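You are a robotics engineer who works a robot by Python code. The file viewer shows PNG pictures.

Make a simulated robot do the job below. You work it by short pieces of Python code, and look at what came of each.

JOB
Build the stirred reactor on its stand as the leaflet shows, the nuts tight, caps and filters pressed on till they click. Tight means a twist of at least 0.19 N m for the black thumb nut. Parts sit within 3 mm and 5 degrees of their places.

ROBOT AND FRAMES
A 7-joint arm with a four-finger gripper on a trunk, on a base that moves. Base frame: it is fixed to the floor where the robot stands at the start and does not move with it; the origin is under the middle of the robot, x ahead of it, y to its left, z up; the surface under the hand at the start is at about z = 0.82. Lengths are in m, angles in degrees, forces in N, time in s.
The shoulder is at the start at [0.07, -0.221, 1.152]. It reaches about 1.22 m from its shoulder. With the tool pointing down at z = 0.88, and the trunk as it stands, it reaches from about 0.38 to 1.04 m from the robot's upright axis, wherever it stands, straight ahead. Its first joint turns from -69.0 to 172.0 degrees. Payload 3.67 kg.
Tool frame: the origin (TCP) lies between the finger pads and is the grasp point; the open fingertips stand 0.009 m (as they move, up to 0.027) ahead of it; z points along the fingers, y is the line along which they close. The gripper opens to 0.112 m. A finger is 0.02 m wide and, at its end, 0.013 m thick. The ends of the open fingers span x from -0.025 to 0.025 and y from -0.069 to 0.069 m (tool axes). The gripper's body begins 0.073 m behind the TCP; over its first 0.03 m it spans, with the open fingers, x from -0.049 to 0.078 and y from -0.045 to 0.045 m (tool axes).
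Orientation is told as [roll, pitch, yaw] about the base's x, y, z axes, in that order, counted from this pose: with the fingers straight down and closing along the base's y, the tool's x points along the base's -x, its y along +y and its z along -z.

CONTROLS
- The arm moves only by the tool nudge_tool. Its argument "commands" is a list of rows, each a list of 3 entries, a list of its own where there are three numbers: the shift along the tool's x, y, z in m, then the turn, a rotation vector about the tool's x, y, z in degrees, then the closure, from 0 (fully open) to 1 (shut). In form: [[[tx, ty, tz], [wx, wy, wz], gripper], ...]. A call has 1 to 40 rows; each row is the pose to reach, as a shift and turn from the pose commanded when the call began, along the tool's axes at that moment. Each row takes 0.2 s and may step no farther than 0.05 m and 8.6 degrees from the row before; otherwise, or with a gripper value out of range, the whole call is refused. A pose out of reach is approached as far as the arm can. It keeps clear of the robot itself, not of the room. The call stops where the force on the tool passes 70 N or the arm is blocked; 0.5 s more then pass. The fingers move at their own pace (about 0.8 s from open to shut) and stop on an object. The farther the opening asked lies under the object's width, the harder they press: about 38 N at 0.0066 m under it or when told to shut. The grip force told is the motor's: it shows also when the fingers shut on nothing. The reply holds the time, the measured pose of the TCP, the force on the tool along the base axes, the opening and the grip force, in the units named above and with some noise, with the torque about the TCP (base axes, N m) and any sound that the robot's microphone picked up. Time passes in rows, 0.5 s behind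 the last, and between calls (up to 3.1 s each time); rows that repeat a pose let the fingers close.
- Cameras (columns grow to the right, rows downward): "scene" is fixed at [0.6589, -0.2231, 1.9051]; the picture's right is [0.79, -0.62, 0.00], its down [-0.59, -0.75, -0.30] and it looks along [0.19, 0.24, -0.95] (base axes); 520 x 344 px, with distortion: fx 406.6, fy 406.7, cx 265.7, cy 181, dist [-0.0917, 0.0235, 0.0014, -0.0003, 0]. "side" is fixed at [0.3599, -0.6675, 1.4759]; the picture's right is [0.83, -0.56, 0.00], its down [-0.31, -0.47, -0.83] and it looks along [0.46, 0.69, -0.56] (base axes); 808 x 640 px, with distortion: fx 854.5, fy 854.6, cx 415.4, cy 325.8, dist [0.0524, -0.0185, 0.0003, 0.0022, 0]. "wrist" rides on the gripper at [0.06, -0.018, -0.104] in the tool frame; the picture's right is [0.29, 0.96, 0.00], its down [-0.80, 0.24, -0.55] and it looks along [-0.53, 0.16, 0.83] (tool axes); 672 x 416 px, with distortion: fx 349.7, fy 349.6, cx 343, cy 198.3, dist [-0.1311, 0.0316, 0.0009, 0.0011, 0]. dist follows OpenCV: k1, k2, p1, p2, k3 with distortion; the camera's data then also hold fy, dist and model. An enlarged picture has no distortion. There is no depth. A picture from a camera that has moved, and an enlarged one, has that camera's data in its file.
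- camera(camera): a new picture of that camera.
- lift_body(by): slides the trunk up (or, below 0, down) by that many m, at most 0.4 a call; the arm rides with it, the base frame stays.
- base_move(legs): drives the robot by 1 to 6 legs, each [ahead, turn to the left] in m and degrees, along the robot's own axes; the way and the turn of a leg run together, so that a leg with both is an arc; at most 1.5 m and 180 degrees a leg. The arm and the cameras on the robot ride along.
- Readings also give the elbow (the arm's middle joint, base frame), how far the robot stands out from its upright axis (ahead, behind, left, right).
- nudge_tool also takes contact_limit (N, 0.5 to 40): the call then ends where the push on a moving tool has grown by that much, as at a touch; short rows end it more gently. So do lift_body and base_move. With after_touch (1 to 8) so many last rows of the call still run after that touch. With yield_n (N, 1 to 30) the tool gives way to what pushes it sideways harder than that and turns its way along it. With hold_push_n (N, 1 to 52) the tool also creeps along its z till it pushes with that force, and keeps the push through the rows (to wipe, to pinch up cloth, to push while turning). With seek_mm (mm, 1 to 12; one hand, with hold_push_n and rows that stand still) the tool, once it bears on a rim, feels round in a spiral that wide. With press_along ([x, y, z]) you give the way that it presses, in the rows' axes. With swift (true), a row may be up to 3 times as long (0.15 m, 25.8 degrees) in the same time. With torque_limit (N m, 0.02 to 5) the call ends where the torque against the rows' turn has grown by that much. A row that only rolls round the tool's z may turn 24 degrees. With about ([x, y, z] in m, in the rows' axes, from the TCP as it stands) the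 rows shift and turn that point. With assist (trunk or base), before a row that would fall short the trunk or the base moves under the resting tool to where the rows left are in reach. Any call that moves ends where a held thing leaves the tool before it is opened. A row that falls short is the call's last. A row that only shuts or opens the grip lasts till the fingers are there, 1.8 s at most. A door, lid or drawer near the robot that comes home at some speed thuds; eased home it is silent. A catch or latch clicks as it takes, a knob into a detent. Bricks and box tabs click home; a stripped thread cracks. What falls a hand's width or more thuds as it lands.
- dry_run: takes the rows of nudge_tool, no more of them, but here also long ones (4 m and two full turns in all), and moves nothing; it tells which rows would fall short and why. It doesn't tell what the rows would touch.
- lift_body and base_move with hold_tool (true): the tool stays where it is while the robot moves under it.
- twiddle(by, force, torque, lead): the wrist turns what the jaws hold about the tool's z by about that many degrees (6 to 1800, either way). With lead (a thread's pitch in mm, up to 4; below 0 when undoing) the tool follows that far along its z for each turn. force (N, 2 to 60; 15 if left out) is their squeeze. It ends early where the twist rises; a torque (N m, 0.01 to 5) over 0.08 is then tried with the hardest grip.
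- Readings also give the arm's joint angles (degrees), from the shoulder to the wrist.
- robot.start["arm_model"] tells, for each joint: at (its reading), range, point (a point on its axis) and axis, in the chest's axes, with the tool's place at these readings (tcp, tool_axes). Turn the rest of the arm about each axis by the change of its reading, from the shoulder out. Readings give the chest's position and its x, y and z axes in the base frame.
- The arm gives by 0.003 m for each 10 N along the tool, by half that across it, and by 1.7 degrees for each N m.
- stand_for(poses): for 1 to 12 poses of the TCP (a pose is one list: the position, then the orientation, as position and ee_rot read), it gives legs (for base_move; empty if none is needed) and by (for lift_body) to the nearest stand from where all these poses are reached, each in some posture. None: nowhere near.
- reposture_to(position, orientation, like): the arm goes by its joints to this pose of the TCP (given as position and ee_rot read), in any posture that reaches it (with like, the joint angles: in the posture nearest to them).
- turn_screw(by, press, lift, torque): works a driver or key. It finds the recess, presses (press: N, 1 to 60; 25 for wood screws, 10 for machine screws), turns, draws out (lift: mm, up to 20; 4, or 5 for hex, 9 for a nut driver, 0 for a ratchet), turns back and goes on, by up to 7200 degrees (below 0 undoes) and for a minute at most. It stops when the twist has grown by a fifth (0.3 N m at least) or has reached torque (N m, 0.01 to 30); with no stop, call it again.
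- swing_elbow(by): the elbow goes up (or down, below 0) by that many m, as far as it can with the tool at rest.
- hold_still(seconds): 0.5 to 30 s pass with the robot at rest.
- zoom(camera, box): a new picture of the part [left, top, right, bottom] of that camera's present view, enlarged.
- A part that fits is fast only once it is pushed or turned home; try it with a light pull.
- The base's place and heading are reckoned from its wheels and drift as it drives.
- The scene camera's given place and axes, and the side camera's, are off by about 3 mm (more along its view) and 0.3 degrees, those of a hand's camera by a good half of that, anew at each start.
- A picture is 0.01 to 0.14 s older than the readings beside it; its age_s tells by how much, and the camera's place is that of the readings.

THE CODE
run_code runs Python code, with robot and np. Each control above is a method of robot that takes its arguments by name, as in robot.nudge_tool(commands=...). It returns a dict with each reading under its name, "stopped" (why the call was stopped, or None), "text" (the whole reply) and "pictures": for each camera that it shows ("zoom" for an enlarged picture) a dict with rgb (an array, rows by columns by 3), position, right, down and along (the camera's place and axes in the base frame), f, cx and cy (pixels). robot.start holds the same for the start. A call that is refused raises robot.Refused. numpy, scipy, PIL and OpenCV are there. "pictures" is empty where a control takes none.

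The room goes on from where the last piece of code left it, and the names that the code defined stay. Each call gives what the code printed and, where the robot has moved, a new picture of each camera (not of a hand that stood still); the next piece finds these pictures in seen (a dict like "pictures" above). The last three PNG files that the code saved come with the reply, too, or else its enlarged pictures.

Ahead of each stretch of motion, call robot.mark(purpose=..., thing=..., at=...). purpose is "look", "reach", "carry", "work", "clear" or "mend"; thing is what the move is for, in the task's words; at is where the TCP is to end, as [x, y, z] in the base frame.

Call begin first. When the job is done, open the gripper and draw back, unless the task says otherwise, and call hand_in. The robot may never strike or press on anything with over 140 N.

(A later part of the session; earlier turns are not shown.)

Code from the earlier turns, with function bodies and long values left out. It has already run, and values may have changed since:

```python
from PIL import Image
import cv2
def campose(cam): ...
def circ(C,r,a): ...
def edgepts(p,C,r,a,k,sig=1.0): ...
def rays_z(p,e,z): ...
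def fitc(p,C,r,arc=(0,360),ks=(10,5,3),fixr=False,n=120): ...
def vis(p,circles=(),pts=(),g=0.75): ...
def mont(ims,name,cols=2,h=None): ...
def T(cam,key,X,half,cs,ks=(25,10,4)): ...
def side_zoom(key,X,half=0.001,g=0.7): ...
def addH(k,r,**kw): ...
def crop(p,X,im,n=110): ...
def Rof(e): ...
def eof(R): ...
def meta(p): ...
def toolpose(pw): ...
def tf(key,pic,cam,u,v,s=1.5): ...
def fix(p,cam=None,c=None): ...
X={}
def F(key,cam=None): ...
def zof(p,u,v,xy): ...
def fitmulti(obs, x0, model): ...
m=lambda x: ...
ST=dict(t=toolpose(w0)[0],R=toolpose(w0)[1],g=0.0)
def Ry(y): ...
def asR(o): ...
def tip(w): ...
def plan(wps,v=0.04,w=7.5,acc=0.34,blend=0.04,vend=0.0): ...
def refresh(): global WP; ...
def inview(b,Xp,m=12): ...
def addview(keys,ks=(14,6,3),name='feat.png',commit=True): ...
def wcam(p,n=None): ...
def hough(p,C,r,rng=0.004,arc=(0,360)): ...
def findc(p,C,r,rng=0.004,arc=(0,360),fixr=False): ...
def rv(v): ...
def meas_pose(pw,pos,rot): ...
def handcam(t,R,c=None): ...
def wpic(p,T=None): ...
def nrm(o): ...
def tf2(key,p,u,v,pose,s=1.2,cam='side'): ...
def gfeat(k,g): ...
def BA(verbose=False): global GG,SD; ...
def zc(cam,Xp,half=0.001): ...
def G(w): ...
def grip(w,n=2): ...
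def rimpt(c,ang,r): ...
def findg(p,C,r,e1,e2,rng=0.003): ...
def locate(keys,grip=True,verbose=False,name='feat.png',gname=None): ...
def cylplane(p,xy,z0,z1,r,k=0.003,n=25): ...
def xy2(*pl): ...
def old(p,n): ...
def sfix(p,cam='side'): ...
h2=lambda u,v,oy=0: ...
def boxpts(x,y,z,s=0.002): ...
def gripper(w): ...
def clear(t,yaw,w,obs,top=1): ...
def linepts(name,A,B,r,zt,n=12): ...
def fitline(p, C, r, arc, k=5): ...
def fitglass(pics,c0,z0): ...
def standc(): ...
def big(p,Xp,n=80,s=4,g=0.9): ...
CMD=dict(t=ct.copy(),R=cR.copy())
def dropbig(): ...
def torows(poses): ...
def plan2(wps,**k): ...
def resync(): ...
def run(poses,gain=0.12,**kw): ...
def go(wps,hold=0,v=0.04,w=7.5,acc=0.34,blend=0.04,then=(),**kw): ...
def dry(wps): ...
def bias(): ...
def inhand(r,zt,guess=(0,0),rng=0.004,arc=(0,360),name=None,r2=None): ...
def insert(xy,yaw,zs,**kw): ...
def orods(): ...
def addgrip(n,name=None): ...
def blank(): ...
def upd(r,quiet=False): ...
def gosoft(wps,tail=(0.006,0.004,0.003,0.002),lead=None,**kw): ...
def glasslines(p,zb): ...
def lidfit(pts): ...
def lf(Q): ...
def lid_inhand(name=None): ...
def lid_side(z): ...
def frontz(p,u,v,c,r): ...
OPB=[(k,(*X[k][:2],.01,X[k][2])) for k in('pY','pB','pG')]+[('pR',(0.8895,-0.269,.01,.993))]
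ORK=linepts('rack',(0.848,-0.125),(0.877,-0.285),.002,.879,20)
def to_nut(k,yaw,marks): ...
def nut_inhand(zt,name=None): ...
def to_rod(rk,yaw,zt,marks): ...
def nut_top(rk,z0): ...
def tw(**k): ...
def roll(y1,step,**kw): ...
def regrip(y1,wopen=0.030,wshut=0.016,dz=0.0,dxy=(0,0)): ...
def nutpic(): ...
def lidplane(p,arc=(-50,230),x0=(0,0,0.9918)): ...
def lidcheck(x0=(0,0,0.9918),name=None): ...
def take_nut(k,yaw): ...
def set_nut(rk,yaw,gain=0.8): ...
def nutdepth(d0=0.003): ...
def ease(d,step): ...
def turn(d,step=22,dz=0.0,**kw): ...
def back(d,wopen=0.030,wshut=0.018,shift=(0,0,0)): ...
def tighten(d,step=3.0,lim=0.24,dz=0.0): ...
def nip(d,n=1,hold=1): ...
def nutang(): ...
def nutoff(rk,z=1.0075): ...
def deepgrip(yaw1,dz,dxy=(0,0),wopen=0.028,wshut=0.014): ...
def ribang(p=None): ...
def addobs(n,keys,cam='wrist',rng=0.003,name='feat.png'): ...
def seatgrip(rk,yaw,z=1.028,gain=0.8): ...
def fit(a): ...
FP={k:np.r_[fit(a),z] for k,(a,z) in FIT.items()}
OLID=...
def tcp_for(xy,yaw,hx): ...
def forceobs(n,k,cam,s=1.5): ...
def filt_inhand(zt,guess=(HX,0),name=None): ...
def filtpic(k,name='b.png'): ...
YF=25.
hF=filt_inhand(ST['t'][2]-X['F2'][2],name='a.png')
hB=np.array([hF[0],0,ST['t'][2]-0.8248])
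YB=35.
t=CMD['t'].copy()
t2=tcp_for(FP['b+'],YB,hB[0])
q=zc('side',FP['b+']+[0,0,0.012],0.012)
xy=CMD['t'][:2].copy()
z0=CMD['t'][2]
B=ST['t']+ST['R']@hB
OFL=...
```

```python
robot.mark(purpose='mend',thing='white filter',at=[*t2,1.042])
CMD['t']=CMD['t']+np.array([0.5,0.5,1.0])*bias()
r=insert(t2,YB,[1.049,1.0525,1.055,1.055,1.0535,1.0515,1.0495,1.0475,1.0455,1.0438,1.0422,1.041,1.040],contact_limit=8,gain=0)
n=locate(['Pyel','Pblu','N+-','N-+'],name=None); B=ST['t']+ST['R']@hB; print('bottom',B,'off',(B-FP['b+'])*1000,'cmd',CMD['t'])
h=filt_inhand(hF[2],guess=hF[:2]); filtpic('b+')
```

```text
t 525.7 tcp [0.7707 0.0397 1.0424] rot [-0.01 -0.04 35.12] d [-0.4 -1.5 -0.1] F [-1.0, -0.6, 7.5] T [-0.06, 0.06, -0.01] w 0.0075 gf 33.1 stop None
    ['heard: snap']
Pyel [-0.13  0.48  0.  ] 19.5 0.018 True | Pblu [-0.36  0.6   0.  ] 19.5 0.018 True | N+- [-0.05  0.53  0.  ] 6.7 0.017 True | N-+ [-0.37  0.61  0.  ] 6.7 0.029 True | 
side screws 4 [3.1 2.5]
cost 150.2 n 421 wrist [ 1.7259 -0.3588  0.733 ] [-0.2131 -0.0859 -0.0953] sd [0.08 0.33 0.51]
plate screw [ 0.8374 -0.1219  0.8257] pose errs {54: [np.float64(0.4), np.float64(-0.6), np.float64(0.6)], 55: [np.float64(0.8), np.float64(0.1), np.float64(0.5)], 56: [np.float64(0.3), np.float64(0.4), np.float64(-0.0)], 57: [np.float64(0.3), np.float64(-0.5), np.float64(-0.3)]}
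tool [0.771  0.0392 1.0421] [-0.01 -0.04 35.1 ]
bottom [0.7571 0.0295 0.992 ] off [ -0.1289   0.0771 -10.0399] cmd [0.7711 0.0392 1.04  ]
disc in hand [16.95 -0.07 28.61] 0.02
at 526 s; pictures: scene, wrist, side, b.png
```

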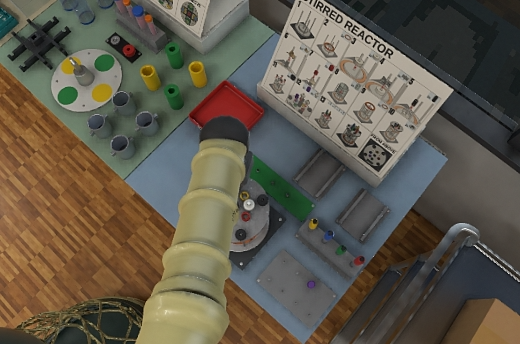

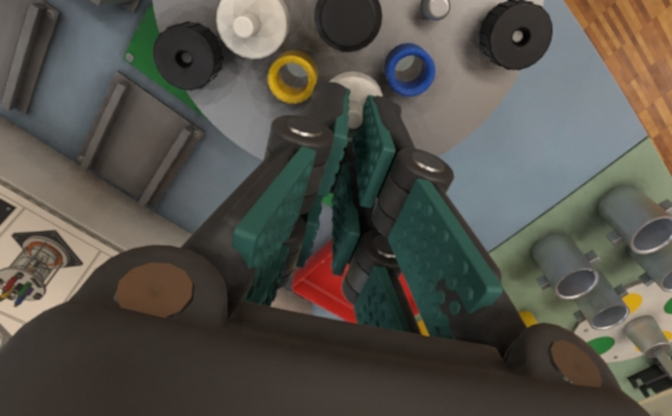

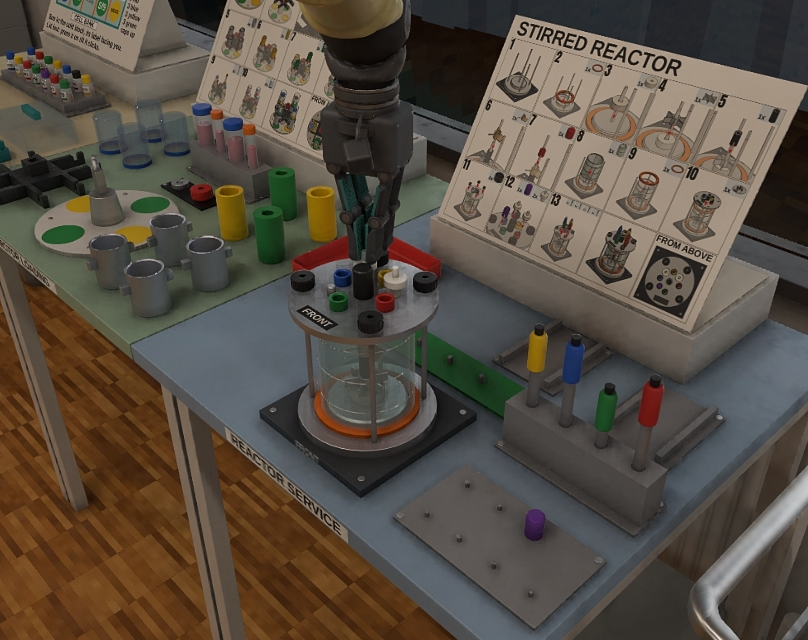

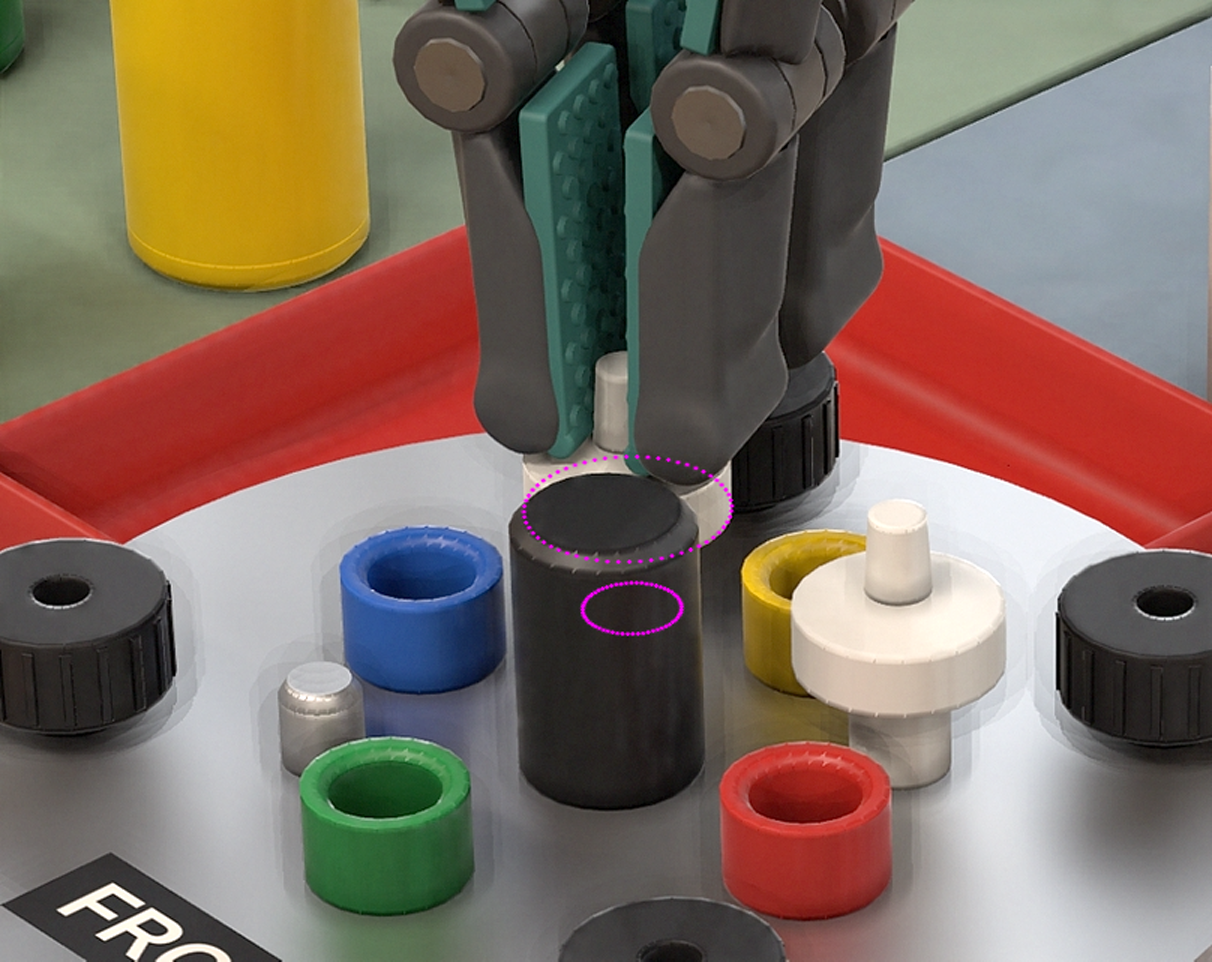

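```python
robot.mark(purpose='work',thing='white filter',at=[*t2,1.042])
xy=CMD['t'][:2].copy()
r=insert(xy,YB,[1.0418,1.0431,1.0431,1.0431],gain=0); blank()
```

```text
t 526.6 tcp [0.7707 0.0397 1.0424] rot [-0.01 -0.04 35.12] d [-0.3 -1.5 -0.1] F [0.2, -1.6, 3.0] T [-0.01, 0.0, 0.0] w 0.0075 gf 33.3 stop None
    ['mean force: [-0.99, 0.16, 3.22]']
at 527 s; pictures: scene, wrist, side, none.png
```

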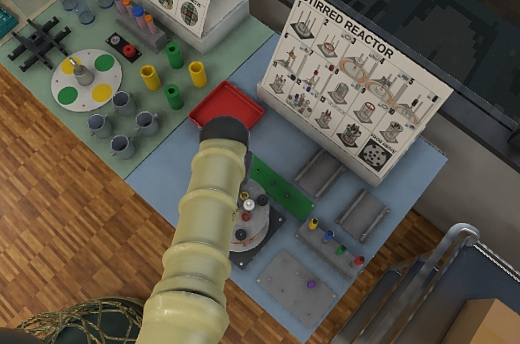

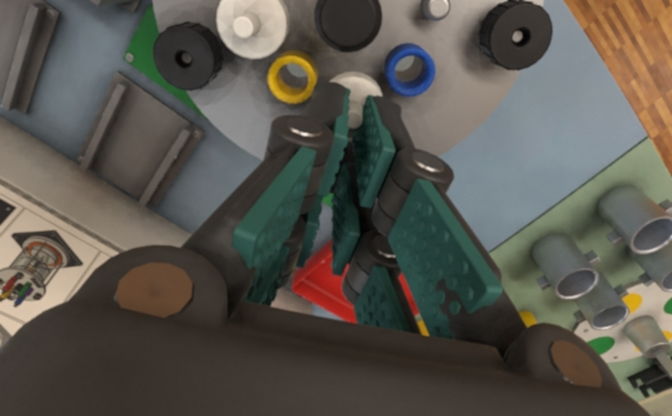

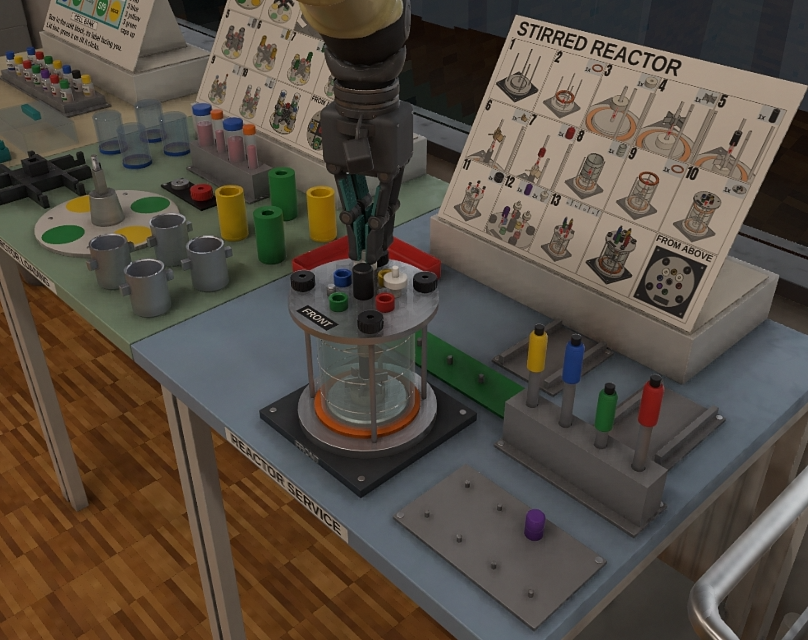

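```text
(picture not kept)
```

```python
r=insert(xy,YB,[1.0442,1.0451,1.0451,1.0451],gain=0)
n=locate(['Pyel','Pblu','N+-','N-+'],name=None); B=ST['t']+ST['R']@hB; print('bottom',B); blank()
```

```text
t 527.5 tcp [0.7707 0.0397 1.0424] rot [ 0.07 -0.12 35.11] d [-0.3 -1.5 -0.1] F [-1.8, 0.6, -5.0] T [0.07, -0.04, -0.06] w 0.0075 gf 32.9 stop None
    ['mean force: [-1.72, 0.39, -4.58]']
Pyel [-0.14  0.49  0.  ] 19.5 0.014 True | Pblu [-0.32  0.6   0.  ] 19.5 0.017 True | N+- [-0.06  0.55  0.  ] 6.7 0.015 True | N-+ [-0.31  0.59  0.  ] 6.7 0.026 True | 
side screws 3 [2.9 1.8]
cost 151.5 n 428 wrist [ 1.7207 -0.3598  0.7196] [-0.2132 -0.0844 -0.0973] sd [0.08 0.33 0.51]
plate screw [ 0.8374 -0.1219  0.8257] pose errs {55: [np.float64(0.8), np.float64(0.2), np.float64(0.5)], 56: [np.float64(0.3), np.float64(0.4), np.float64(-0.0)], 57: [np.float64(0.2), np.float64(-0.5), np.float64(-0.3)], 58: [np.float64(0.2), np.float64(-0.5), np.float64(-0.2)]}
tool [0.7709 0.0392 1.0422] [ 0.06 -0.12 35.1 ]
bottom [0.7571 0.0296 0.992 ]
at 528 s; pictures: scene, wrist, side, none.png
```

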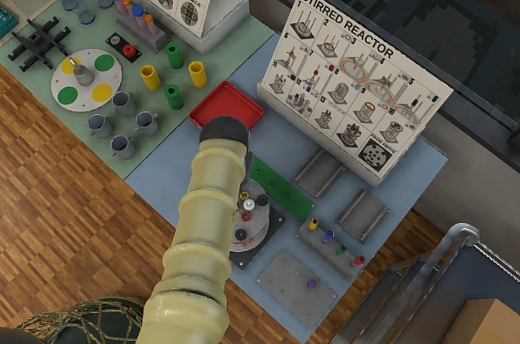

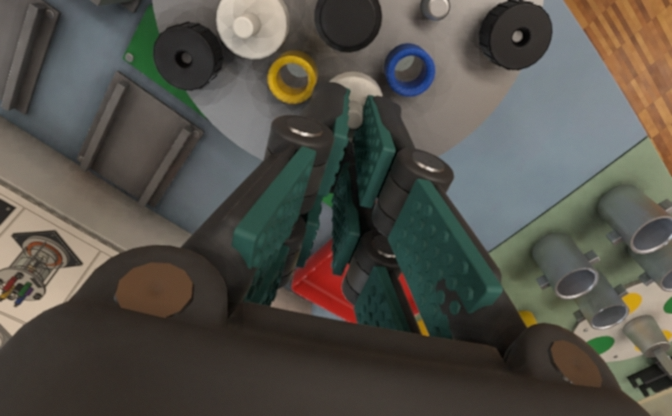

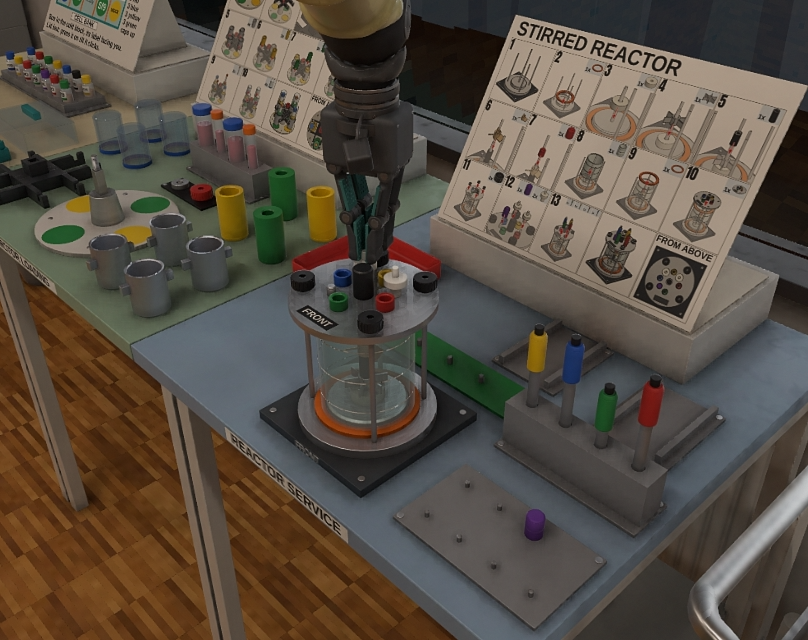

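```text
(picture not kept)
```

```python
robot.mark(purpose='clear',thing='white filter',at=[*CMD['t'][:2],1.075])
Rq=asR(YB); r=run([(np.r_[xy,1.0436],Rq,ST['g']),(np.r_[xy,1.0436],Rq,G(0.018))],gain=0)
YF=110.; HC=0.016; t2=tcp_for(X['PU'],YF,HC); t=CMD['t'].copy()
robot.mark(purpose='reach',thing='purple cap',at=[*t2,0.8695])
gosoft([([t[0],t[1],1.085],YB+3,None),([*t2,1.07],YF-15,G(0.028)),([*t2,0.96],YF,None),([*t2,0.885],YF,None)],acc=0.25,blend=0.035)
n=locate(['PU'],name='a.png'); print('bias',bias()*1000,'cap in tool',ST['R'].T@(X['PU']-ST['t'])*1000)
p=zc('wrist',X['PU'],0.014); Image.fromarray(vis(p,[(X['PU'],0.0084),(X['PU']-[0,0,0.002],0.0097),(np.r_[X['PU'][:2],0.8248],0.0097)],g=0.7)).save('b.png')
```

```text
t 528.2 tcp [0.7714 0.0398 1.0424] rot [ 0.03 -0.13 35.08] d [-0.4  0.3  0.4] F [0.4, -0.3, -0.5] T [-0.01, 0.01, 0.0] w 0.0174 gf 0.0 stop None
    err [ 0.3  0.7 -1.2] [ 0.1  -0.09  0.08]
t 532.9 tcp [ 0.7769 -0.2275  0.884 ] rot [ -0.01  -0.36 109.91] d [ 0.5 -1.1 -0.9] F [0.2, -0.5, -0.6] T [0.01, -0.02, 0.01] w 0.0276 gf 0.1 stop None
    err [-0.5  0.5 -1. ] [ 0.34  0.11 -0.09]
PU [-0.8   1.53  0.  ] 16.8 0.062 True | 
side screws 0 
cost 154.3 n 429 wrist [ 1.7246 -0.3602  0.7176] [-0.2141 -0.0852 -0.0956] sd [0.08 0.33 0.51]
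plate screw [ 0.8374 -0.1219  0.8257] pose errs {56: [np.float64(0.3), np.float64(0.4), np.float64(-0.0)], 57: [np.float64(0.2), np.float64(-0.5), np.float64(-0.3)], 58: [np.float64(0.2), np.float64(-0.5), np.float64(-0.2)], 59: [np.float64(0.4), np.float64(-0.9), np.float64(-0.3)]}
tool [ 0.7772 -0.2284  0.8837] [ -0.01  -0.36 109.91]
bias [-0.073  -0.4598 -1.1738] cap in tool [15.7126 -0.2098 33.4201]
at 533 s; pictures: scene, wrist, side, a.png, b.png
```

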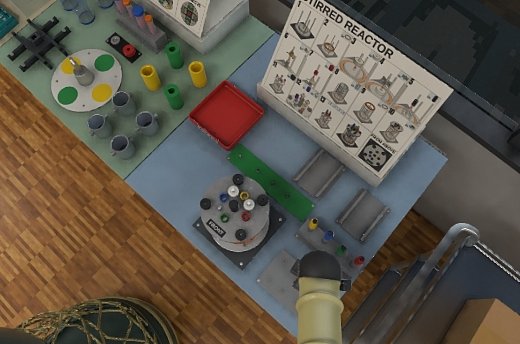

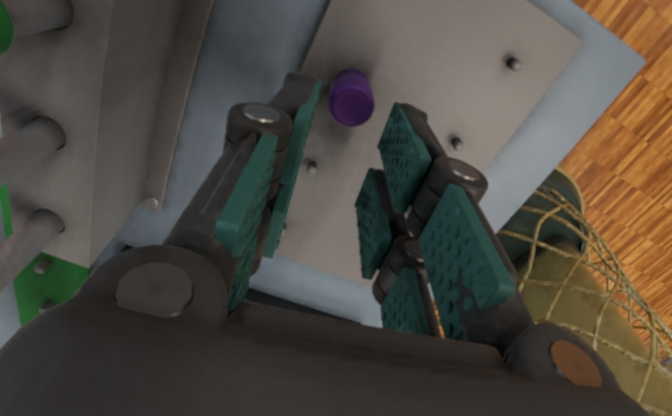

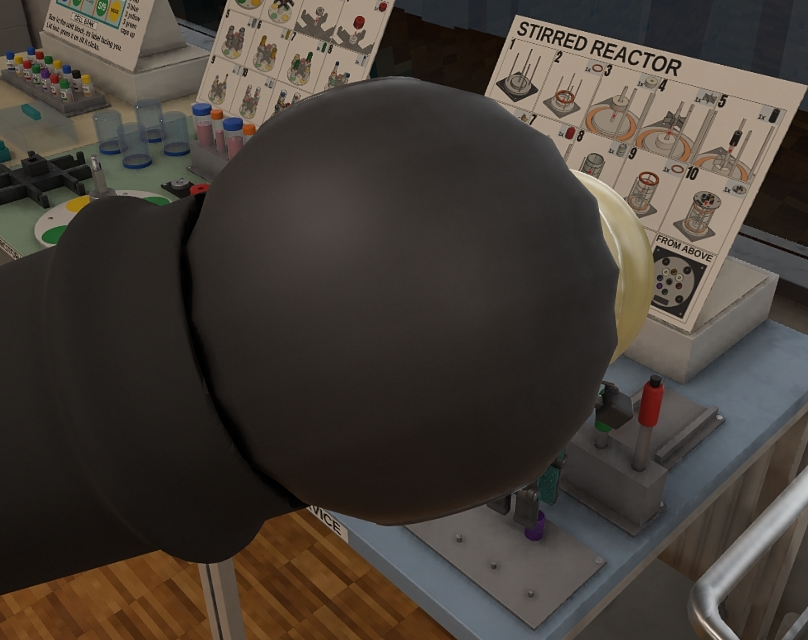

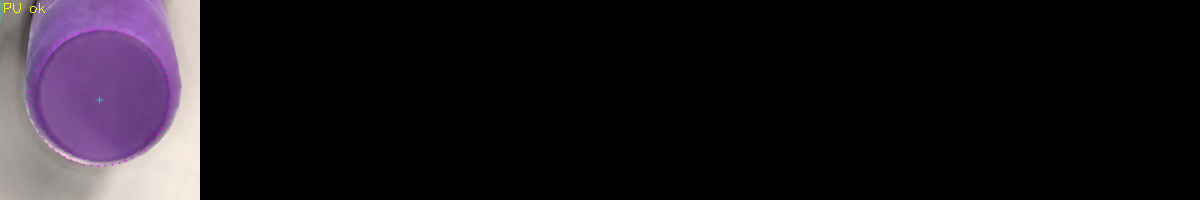

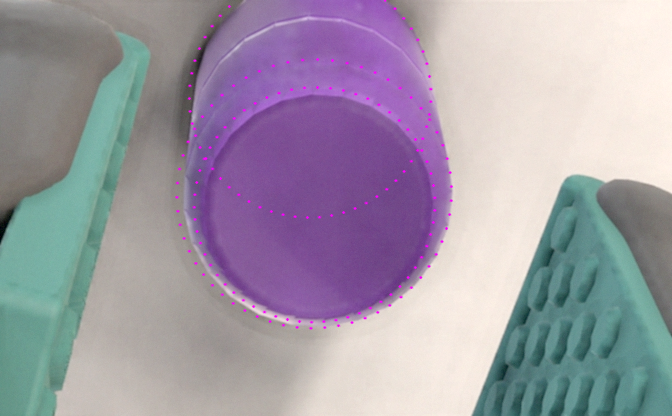

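```python
print(ST['r']['elbow'],X['PU'])
CMD['t']=CMD['t']+0.7*bias(); t2=tcp_for(X['PU'],YF,HC)
go([([*t2,0.8693],YF,None)],v=0.006,acc=0.6,then=[G(0.021),G(0.0125),G(0.0125)])
def cap_inhand(zt,guess=(0.016,0),name=None):
    C0=ST['t']+ST['R']@np.r_[guess,zt]; p=zc('wrist',C0,0.014); C,rr,e=findc(p,C0,0.0076,0.002); h=ST['R'].T@(C-ST['t']); print('cap top in hand',np.round(h*1000,2),round(rr*2000,2),round(e,3))
    if name: Image.fromarray(vis(p,[(C,rr),(C+ST['R']@[0,0,0.0255],0.0095)],[C],g=0.7)).save(name)
    return h
print('by map',ST['R'].T@(X['PU']-ST['t'])*1000)
hC=cap_inhand(ST['t'][2]-0.8503,name='a.png')
```

```text
[0.4644, -0.4992, 1.3479] [ 0.7827 -0.2429  0.8502]
t 535.0 tcp [ 0.7772 -0.2272  0.8696] rot [  0.34  -0.18 109.93] d [ 0.3 -1.4 -0. ] F [0.1, 0.3, -0.3] T [0.0, -0.02, 0.02] w 0.019 gf 31.2 stop None
    ['mean force: [0.18, 0.09, 0.27]']
    err [-0.1  0.6  0.3] [ 0.05  0.38 -0.07]
by map [16.6693 -0.0046 19.3586]
cap top in hand [15.96  0.33 19.3 ] 15.41 0.064
at 535 s; pictures: scene, wrist, side, a.png
```

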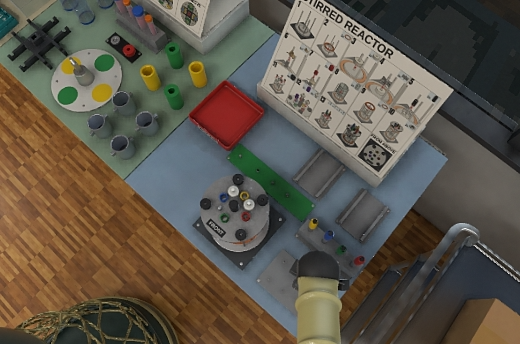

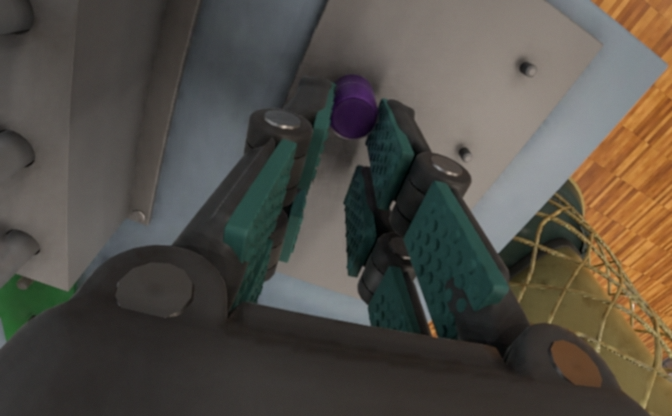

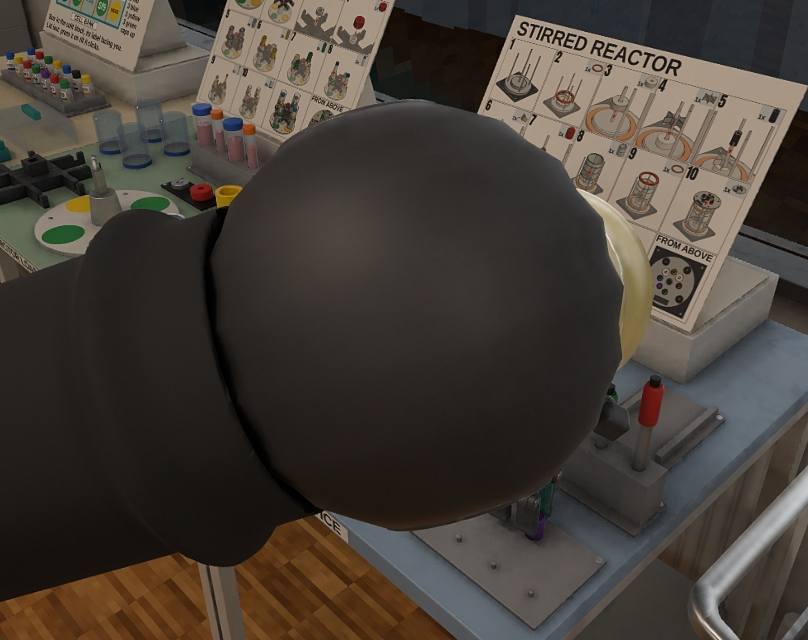

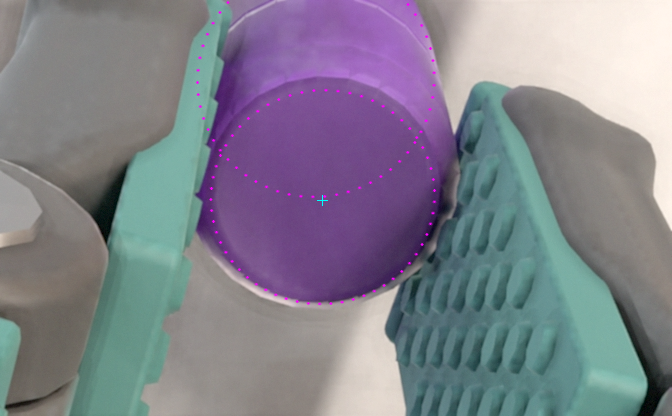

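```python
hC=np.array([0.0166,0,0.0193]); hB=np.array([0.0166,0,0.0448]); YB=115.; t=CMD['t'].copy(); t2=tcp_for(FP['nip'],YB,hB[0])
robot.mark(purpose='carry',thing='purple cap',at=[*t2,1.037])
gosoft([([t[0],t[1],0.93],YF,None),([t[0],t[1],1.092],YF+1,None),([*t2,1.092],YB,None),([*t2,1.0535],YB,None)],acc=0.22,blend=0.025)
n=locate(['Pgrn','Pred','Pyel','N--','N+-','N++'],name='c.png'); print('bias',bias()*1000)
B=ST['t']+ST['R']@hB; print('off',(B-FP['nip'])*1000)
p=zc('wrist',ST['t']+ST['R']@(hC+[0,0,0.005]),0.016); Image.fromarray(vis(p,[(ST['t']+ST['R']@hC,0.0079),(B,0.0095)],g=0.7)).save('a.png')
q=zc('side',FP['nip']+[0,0,0.012],0.012); Image.fromarray(cv2.resize(vis(q,[(B,0.0095),(FP['nip']+[0,0,0.0005],0.0035)],g=0.8),None,fx=1.5,fy=1.5,interpolation=cv2.INTER_CUBIC)).save('b.png')
```

```text
t 539.5 tcp [0.7032 0.035  1.0526] rot [ -0.04  -0.24 114.79] d [-0.7 -1.6 -0.9] F [-0.4, 0.2, 0.1] T [0.01, 0.0, -0.05] w 0.019 gf 31.4 stop None
    err [ 0.2 -0.8 -0.9] [ 0.23  0.06 -0.21]
Pgrn [ 0.65 -0.64  0.  ] 19.3 0.024 True | N++ [ 0.19 -0.97  0.  ] 6.7 0.021 True | 
side screws 3 [-3.9 -2.2]
cost 156.2 n 434 wrist [ 1.7208 -0.3532  0.7421] [-0.2137 -0.085  -0.0963] sd [0.08 0.33 0.5 ]
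plate screw [ 0.8374 -0.1219  0.8257] pose errs {57: [np.float64(0.2), np.float64(-0.5), np.float64(-0.3)], 58: [np.float64(0.2), np.float64(-0.5), np.float64(-0.2)], 59: [np.float64(0.4), np.float64(-0.9), np.float64(-0.3)], 60: [np.float64(-0.3), np.float64(0.7), np.float64(0.2)]}
tool [0.7029 0.0357 1.0528] [ -0.05  -0.24 114.79]
bias [-0.0758 -0.0191 -0.5754]
off [-0.1489  0.0475  5.4523]
at 540 s; pictures: scene, wrist, side, c.png, a.png, b.png
```

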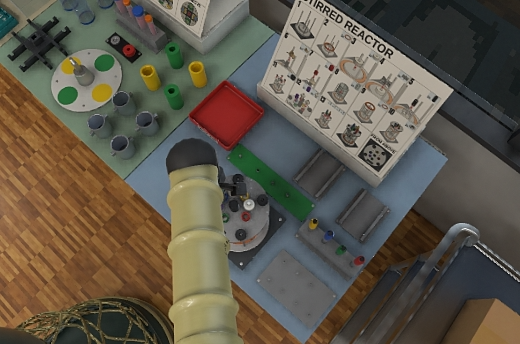

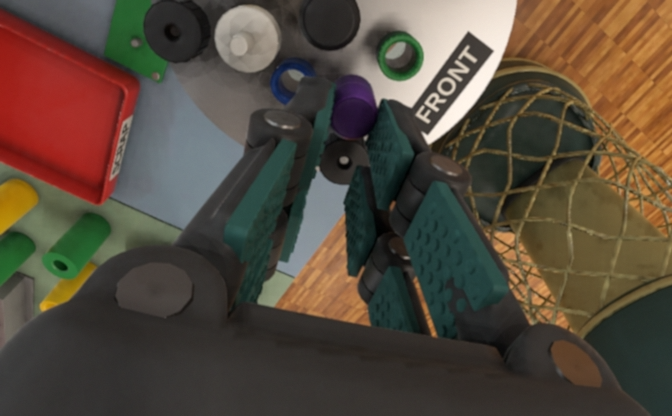

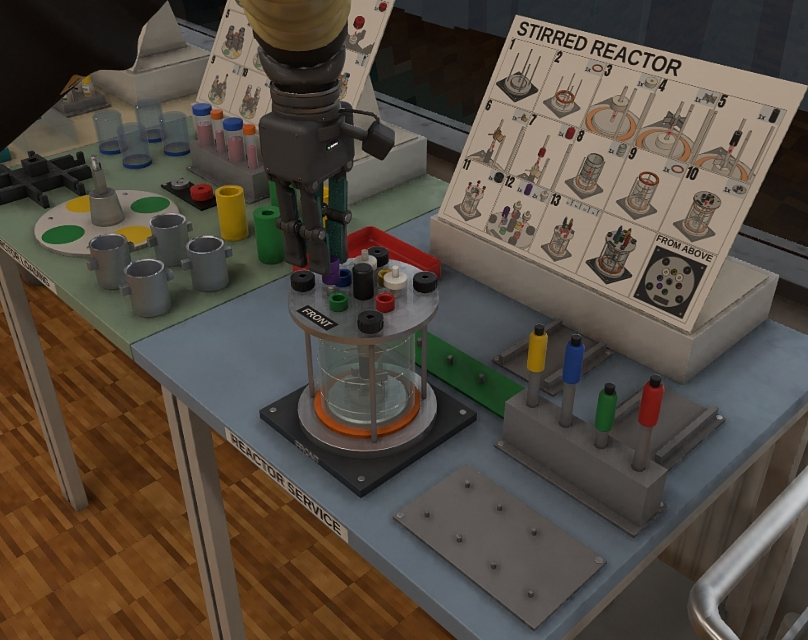

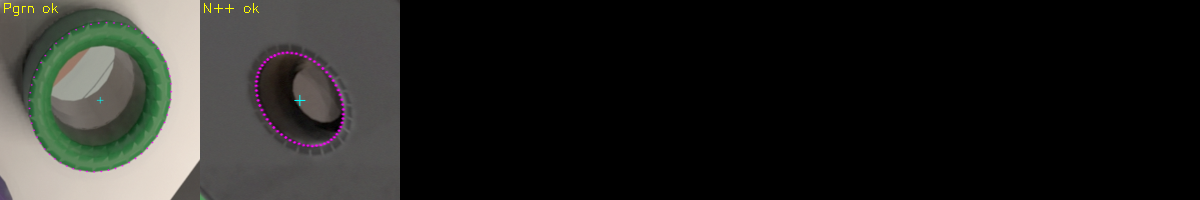

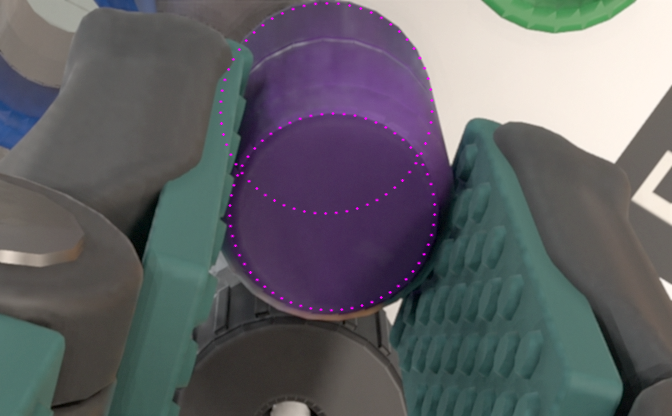

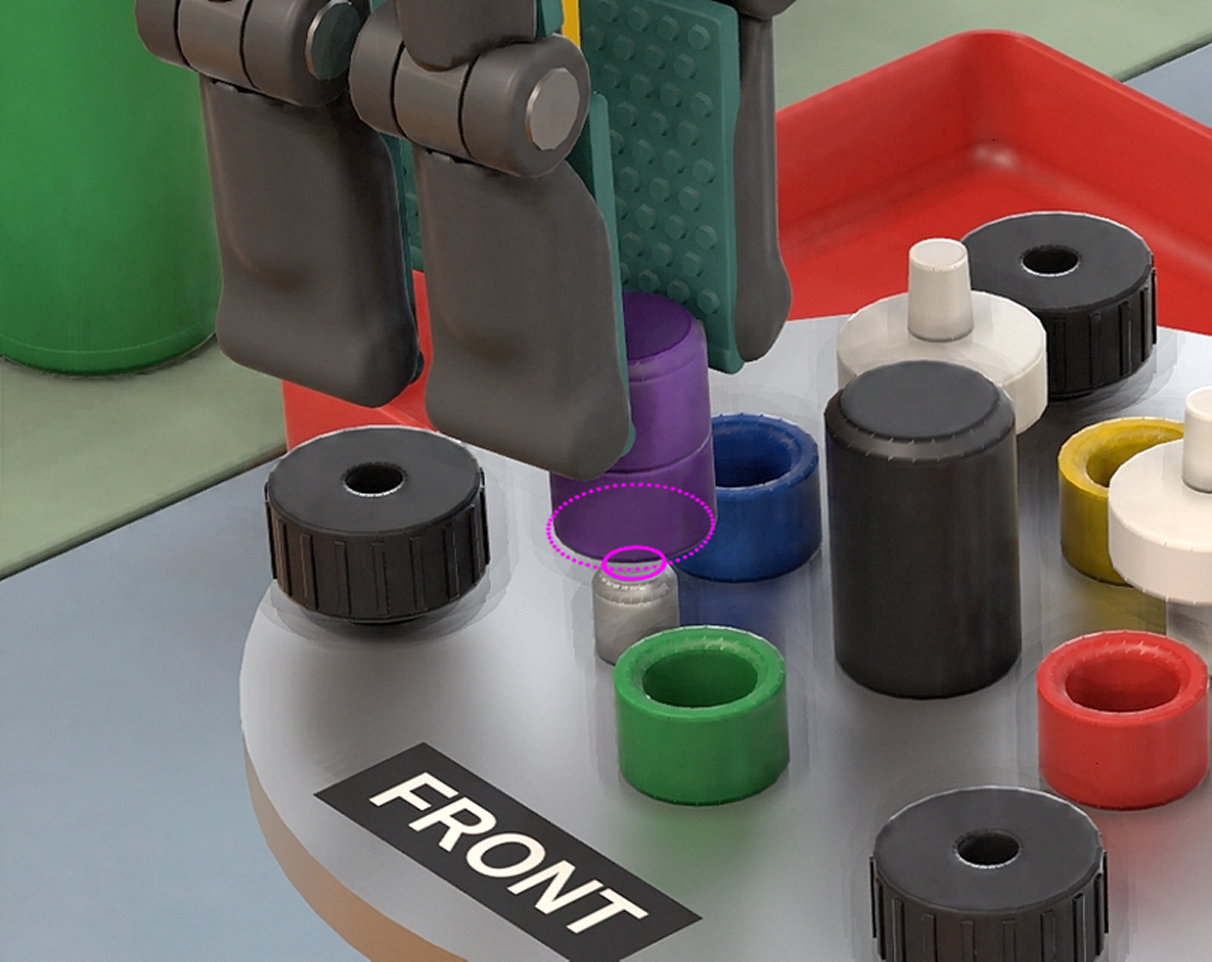

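```python
CMD['t']=CMD['t']+0.6*bias()
r=insert(t2,YB,[1.051,1.049,1.0475,1.046,1.0445,1.043,1.0415,1.040,1.0385,1.037,1.036,1.035,1.0342],contact_limit=12,gain=0)
n=locate(['Pgrn','N++'],name=None); B=ST['t']+ST['R']@hB; print('bottom',B,'off',(B-FP['nip'])*1000,'cmd',CMD['t'])
def cappic():
    q=zc('side',FP['nip']+[0,0,0.008],0.012); Image.fromarray(cv2.resize(vis(q,[(np.r_[FP['nip'][:2],0.992],0.0095),(np.r_[FP['nip'][:2],1.0175],0.0079)],g=0.8),None,fx=1.5,fy=1.5,interpolation=cv2.INTER_CUBIC)).save('b.png')
cappic()
```

```text
t 542.3 tcp [0.7023 0.0369 1.0372] rot [ -0.11  -0.14 114.84] d [-0.5 -0.  -1.1] F [-0.2, -0.8, 4.7] T [-0.07, -0.02, -0.01] w 0.019 gf 31.2 stop None
Pgrn [-0.53  0.27  0.  ] 19.0 0.083 True | N++ [0.02 0.55 0.  ] 6.7 0.018 True | 
side screws 3 [1.7 4.3]
cost 157.8 n 439 wrist [ 1.7198 -0.3554  0.7347] [-0.2132 -0.0847 -0.0959] sd [0.08 0.33 0.5 ]
plate screw [ 0.8374 -0.1219  0.8257] pose errs {58: [np.float64(0.2), np.float64(-0.5), np.float64(-0.2)], 59: [np.float64(0.4), np.float64(-0.9), np.float64(-0.3)], 60: [np.float64(-0.3), np.float64(0.7), np.float64(0.2)], 61: [np.float64(0.2), np.float64(-0.3), np.float64(-0.6)]}
tool [0.7024 0.0366 1.0365] [ -0.12  -0.13 114.84]
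bottom [0.7094 0.0217 0.9917] off [ -0.5331   0.9368 -10.7955] cmd [0.703  0.0358 1.0342]
at 542 s; pictures: scene, wrist, side, b.png
```

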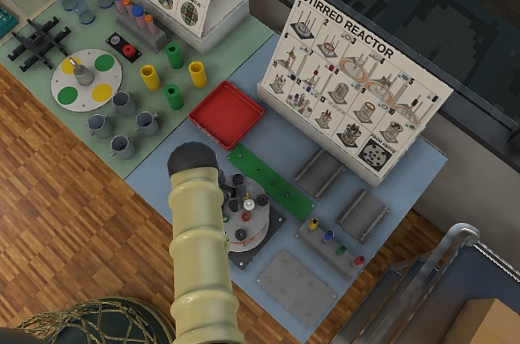

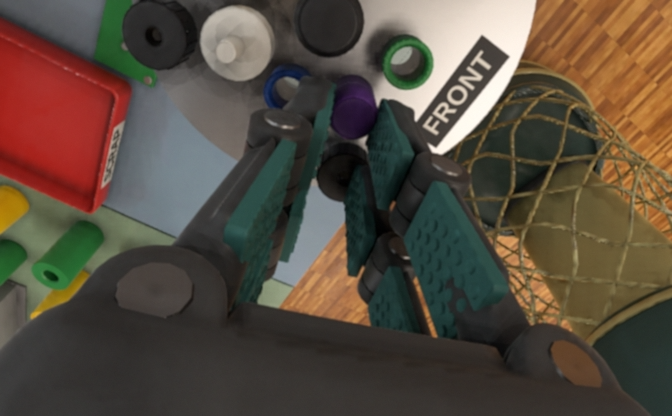

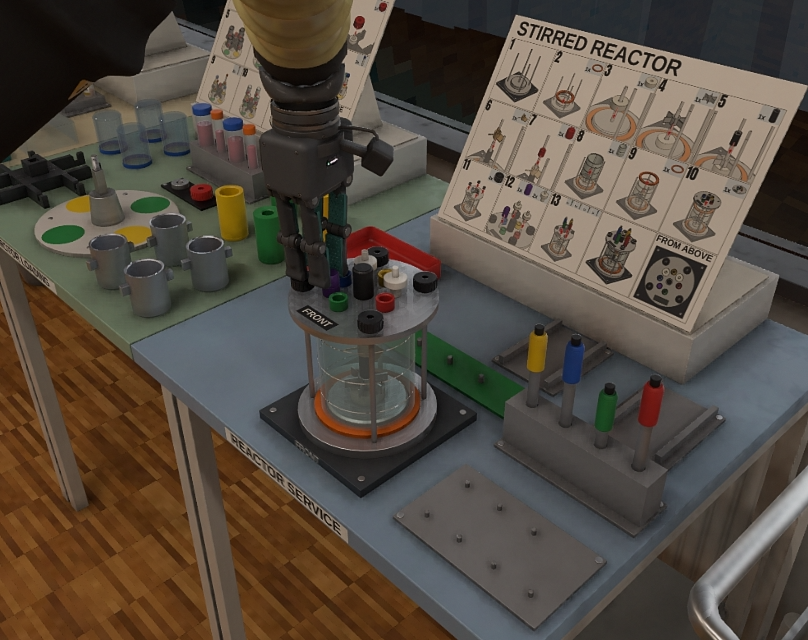

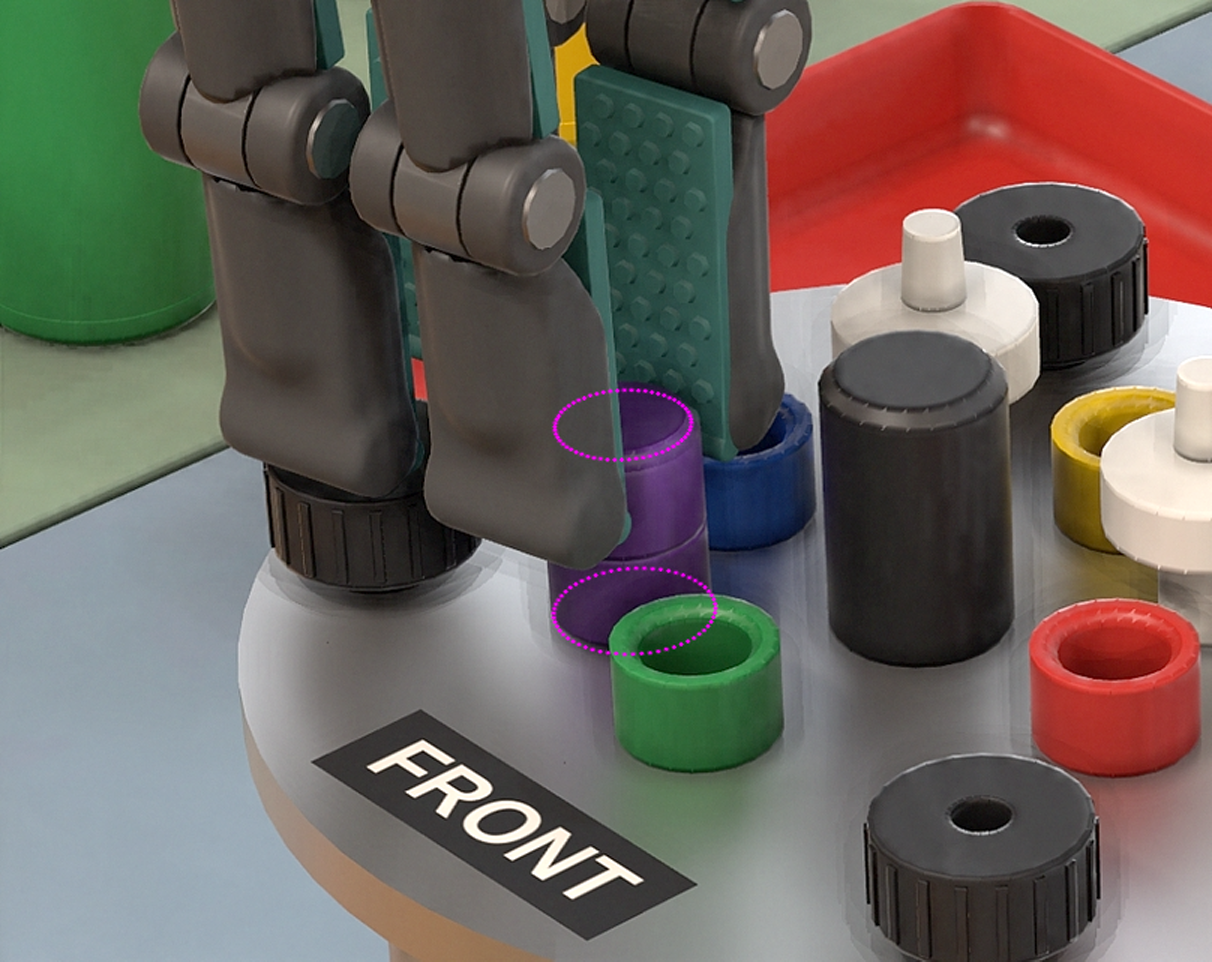

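```python
robot.mark(purpose='work',thing='purple cap',at=[*t2,1.036])
xy=CMD['t'][:2]+[0.0003,-0.0006]
r=insert(xy,YB,[1.0334,1.0326,1.0318,1.031,1.0305],contact_limit=14,gain=0)
n=locate(['N++'],name=None); B=ST['t']+ST['R']@hB; print('bottom',B,'off',(B-FP['nip'])*1000,'cmd',CMD['t']); cappic()
```

```text
t 543.5 tcp [0.7023 0.0363 1.0359] rot [ -0.01  -0.07 114.77] d [ 1.  -1.4  0. ] F [0.2, -0.9, 11.5] T [-0.23, -0.01, 0.04] w 0.019 gf 31.2 stop None
    ['heard: snap']
N++ [-0.11  0.23  0.  ] 6.7 0.019 True | 
side screws 4 [3.5 2.1]
cost 159.4 n 444 wrist [ 1.7207 -0.3496  0.7475] [-0.2116 -0.0845 -0.0948] sd [0.08 0.33 0.5 ]
plate screw [ 0.8374 -0.1219  0.8257] pose errs {59: [np.float64(0.4), np.float64(-0.9), np.float64(-0.3)], 60: [np.float64(-0.3), np.float64(0.7), np.float64(0.2)], 61: [np.float64(0.2), np.float64(-0.3), np.float64(-0.6)], 62: [np.float64(0.4), np.float64(-0.1), np.float64(-0.4)]}
tool [0.7027 0.0362 1.0355] [  0.    -0.09 114.79]
bottom [0.7096 0.0212 0.9907] off [ -0.3802   0.3902 -11.7963] cmd [0.7033 0.0352 1.0305]
at 544 s; pictures: scene, wrist, side, b.png
```

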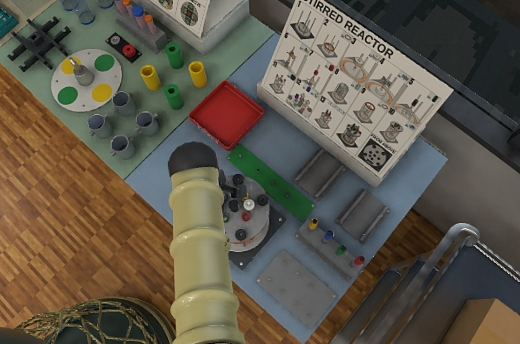

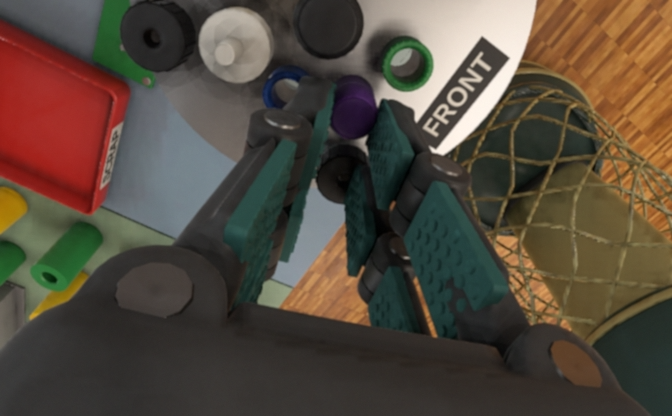

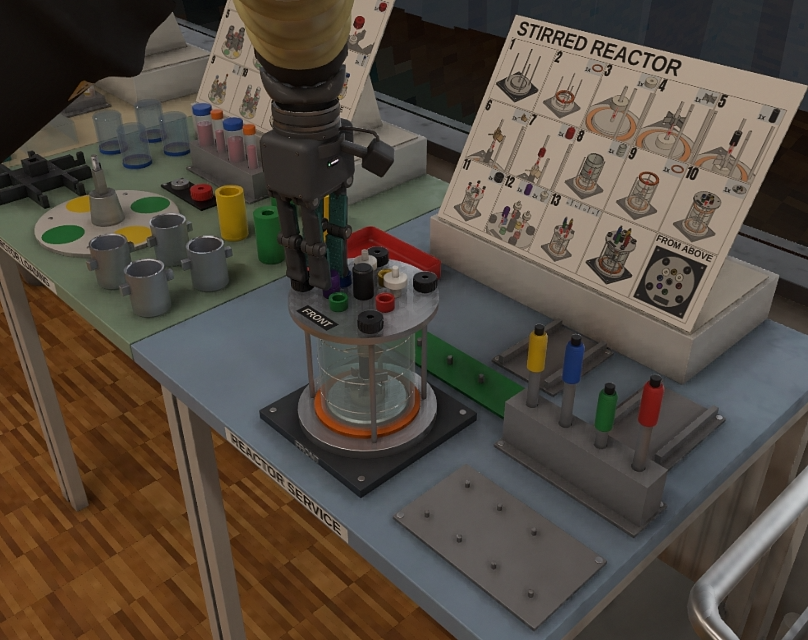

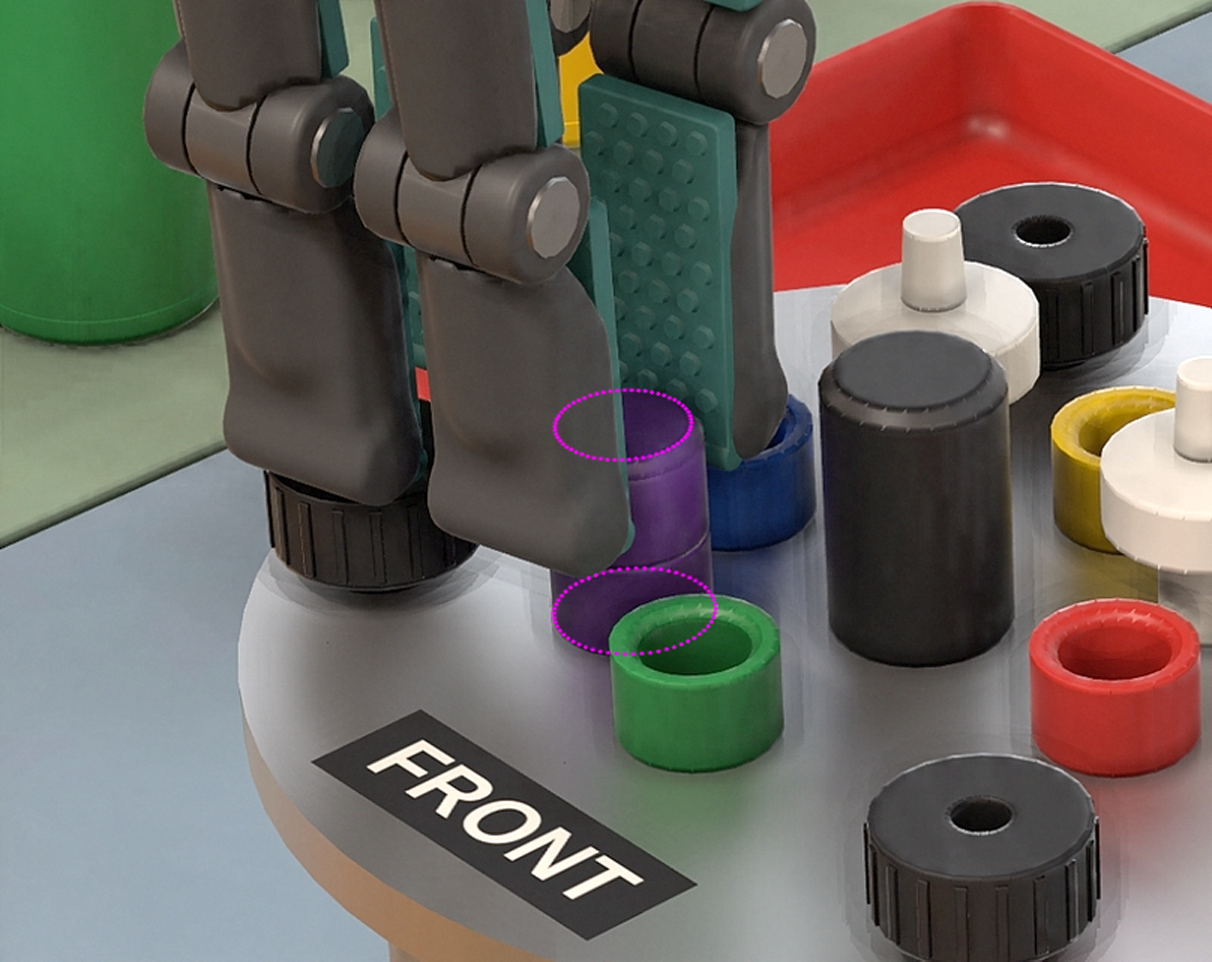

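```python
r=insert(xy,YB,[1.0335,1.0355,1.0366,1.0366,1.0366],gain=0)
pr={'Y':X['pY'],'B':X['pB'],'G':X['pG'],'R':np.array([0.8895,-0.269,0.992])}
q=zc('side',np.r_[0.877,-0.2,0.935],0.085); cs=[]
for k,v in pr.items(): cs+=[(v,0.0052),(np.r_[v[:2],0.878],0.006)]
Image.fromarray(cv2.resize(vis(q,cs,g=0.7),None,fx=1.6,fy=1.6,interpolation=cv2.INTER_CUBIC)).save('a.png'); print(pr)
z=robot.zoom(camera='side',box=[525,195,660,300]); Image.fromarray(z['pictures']['zoom']['rgb']).save('b.png')
```

```text
t 544.6 tcp [0.7027 0.0363 1.0354] rot [  0.16  -0.31 114.8 ] d [ 1.1 -1.1 -1.3] F [-1.9, 1.9, -2.0] T [0.03, 0.08, 0.01] w 0.019 gf 31.3 stop None
    ['mean force: [-2.03, 1.77, -1.77]']
{'Y': array([ 0.8646, -0.1362,  0.9815]), 'B': array([ 0.8722, -0.1804,  0.9918]), 'G': array([ 0.8808, -0.2245,  0.9564]), 'R': array([ 0.8895, -0.269 ,  0.992 ])}
at 545 s; pictures: scene, wrist, side, a.png, b.png
```

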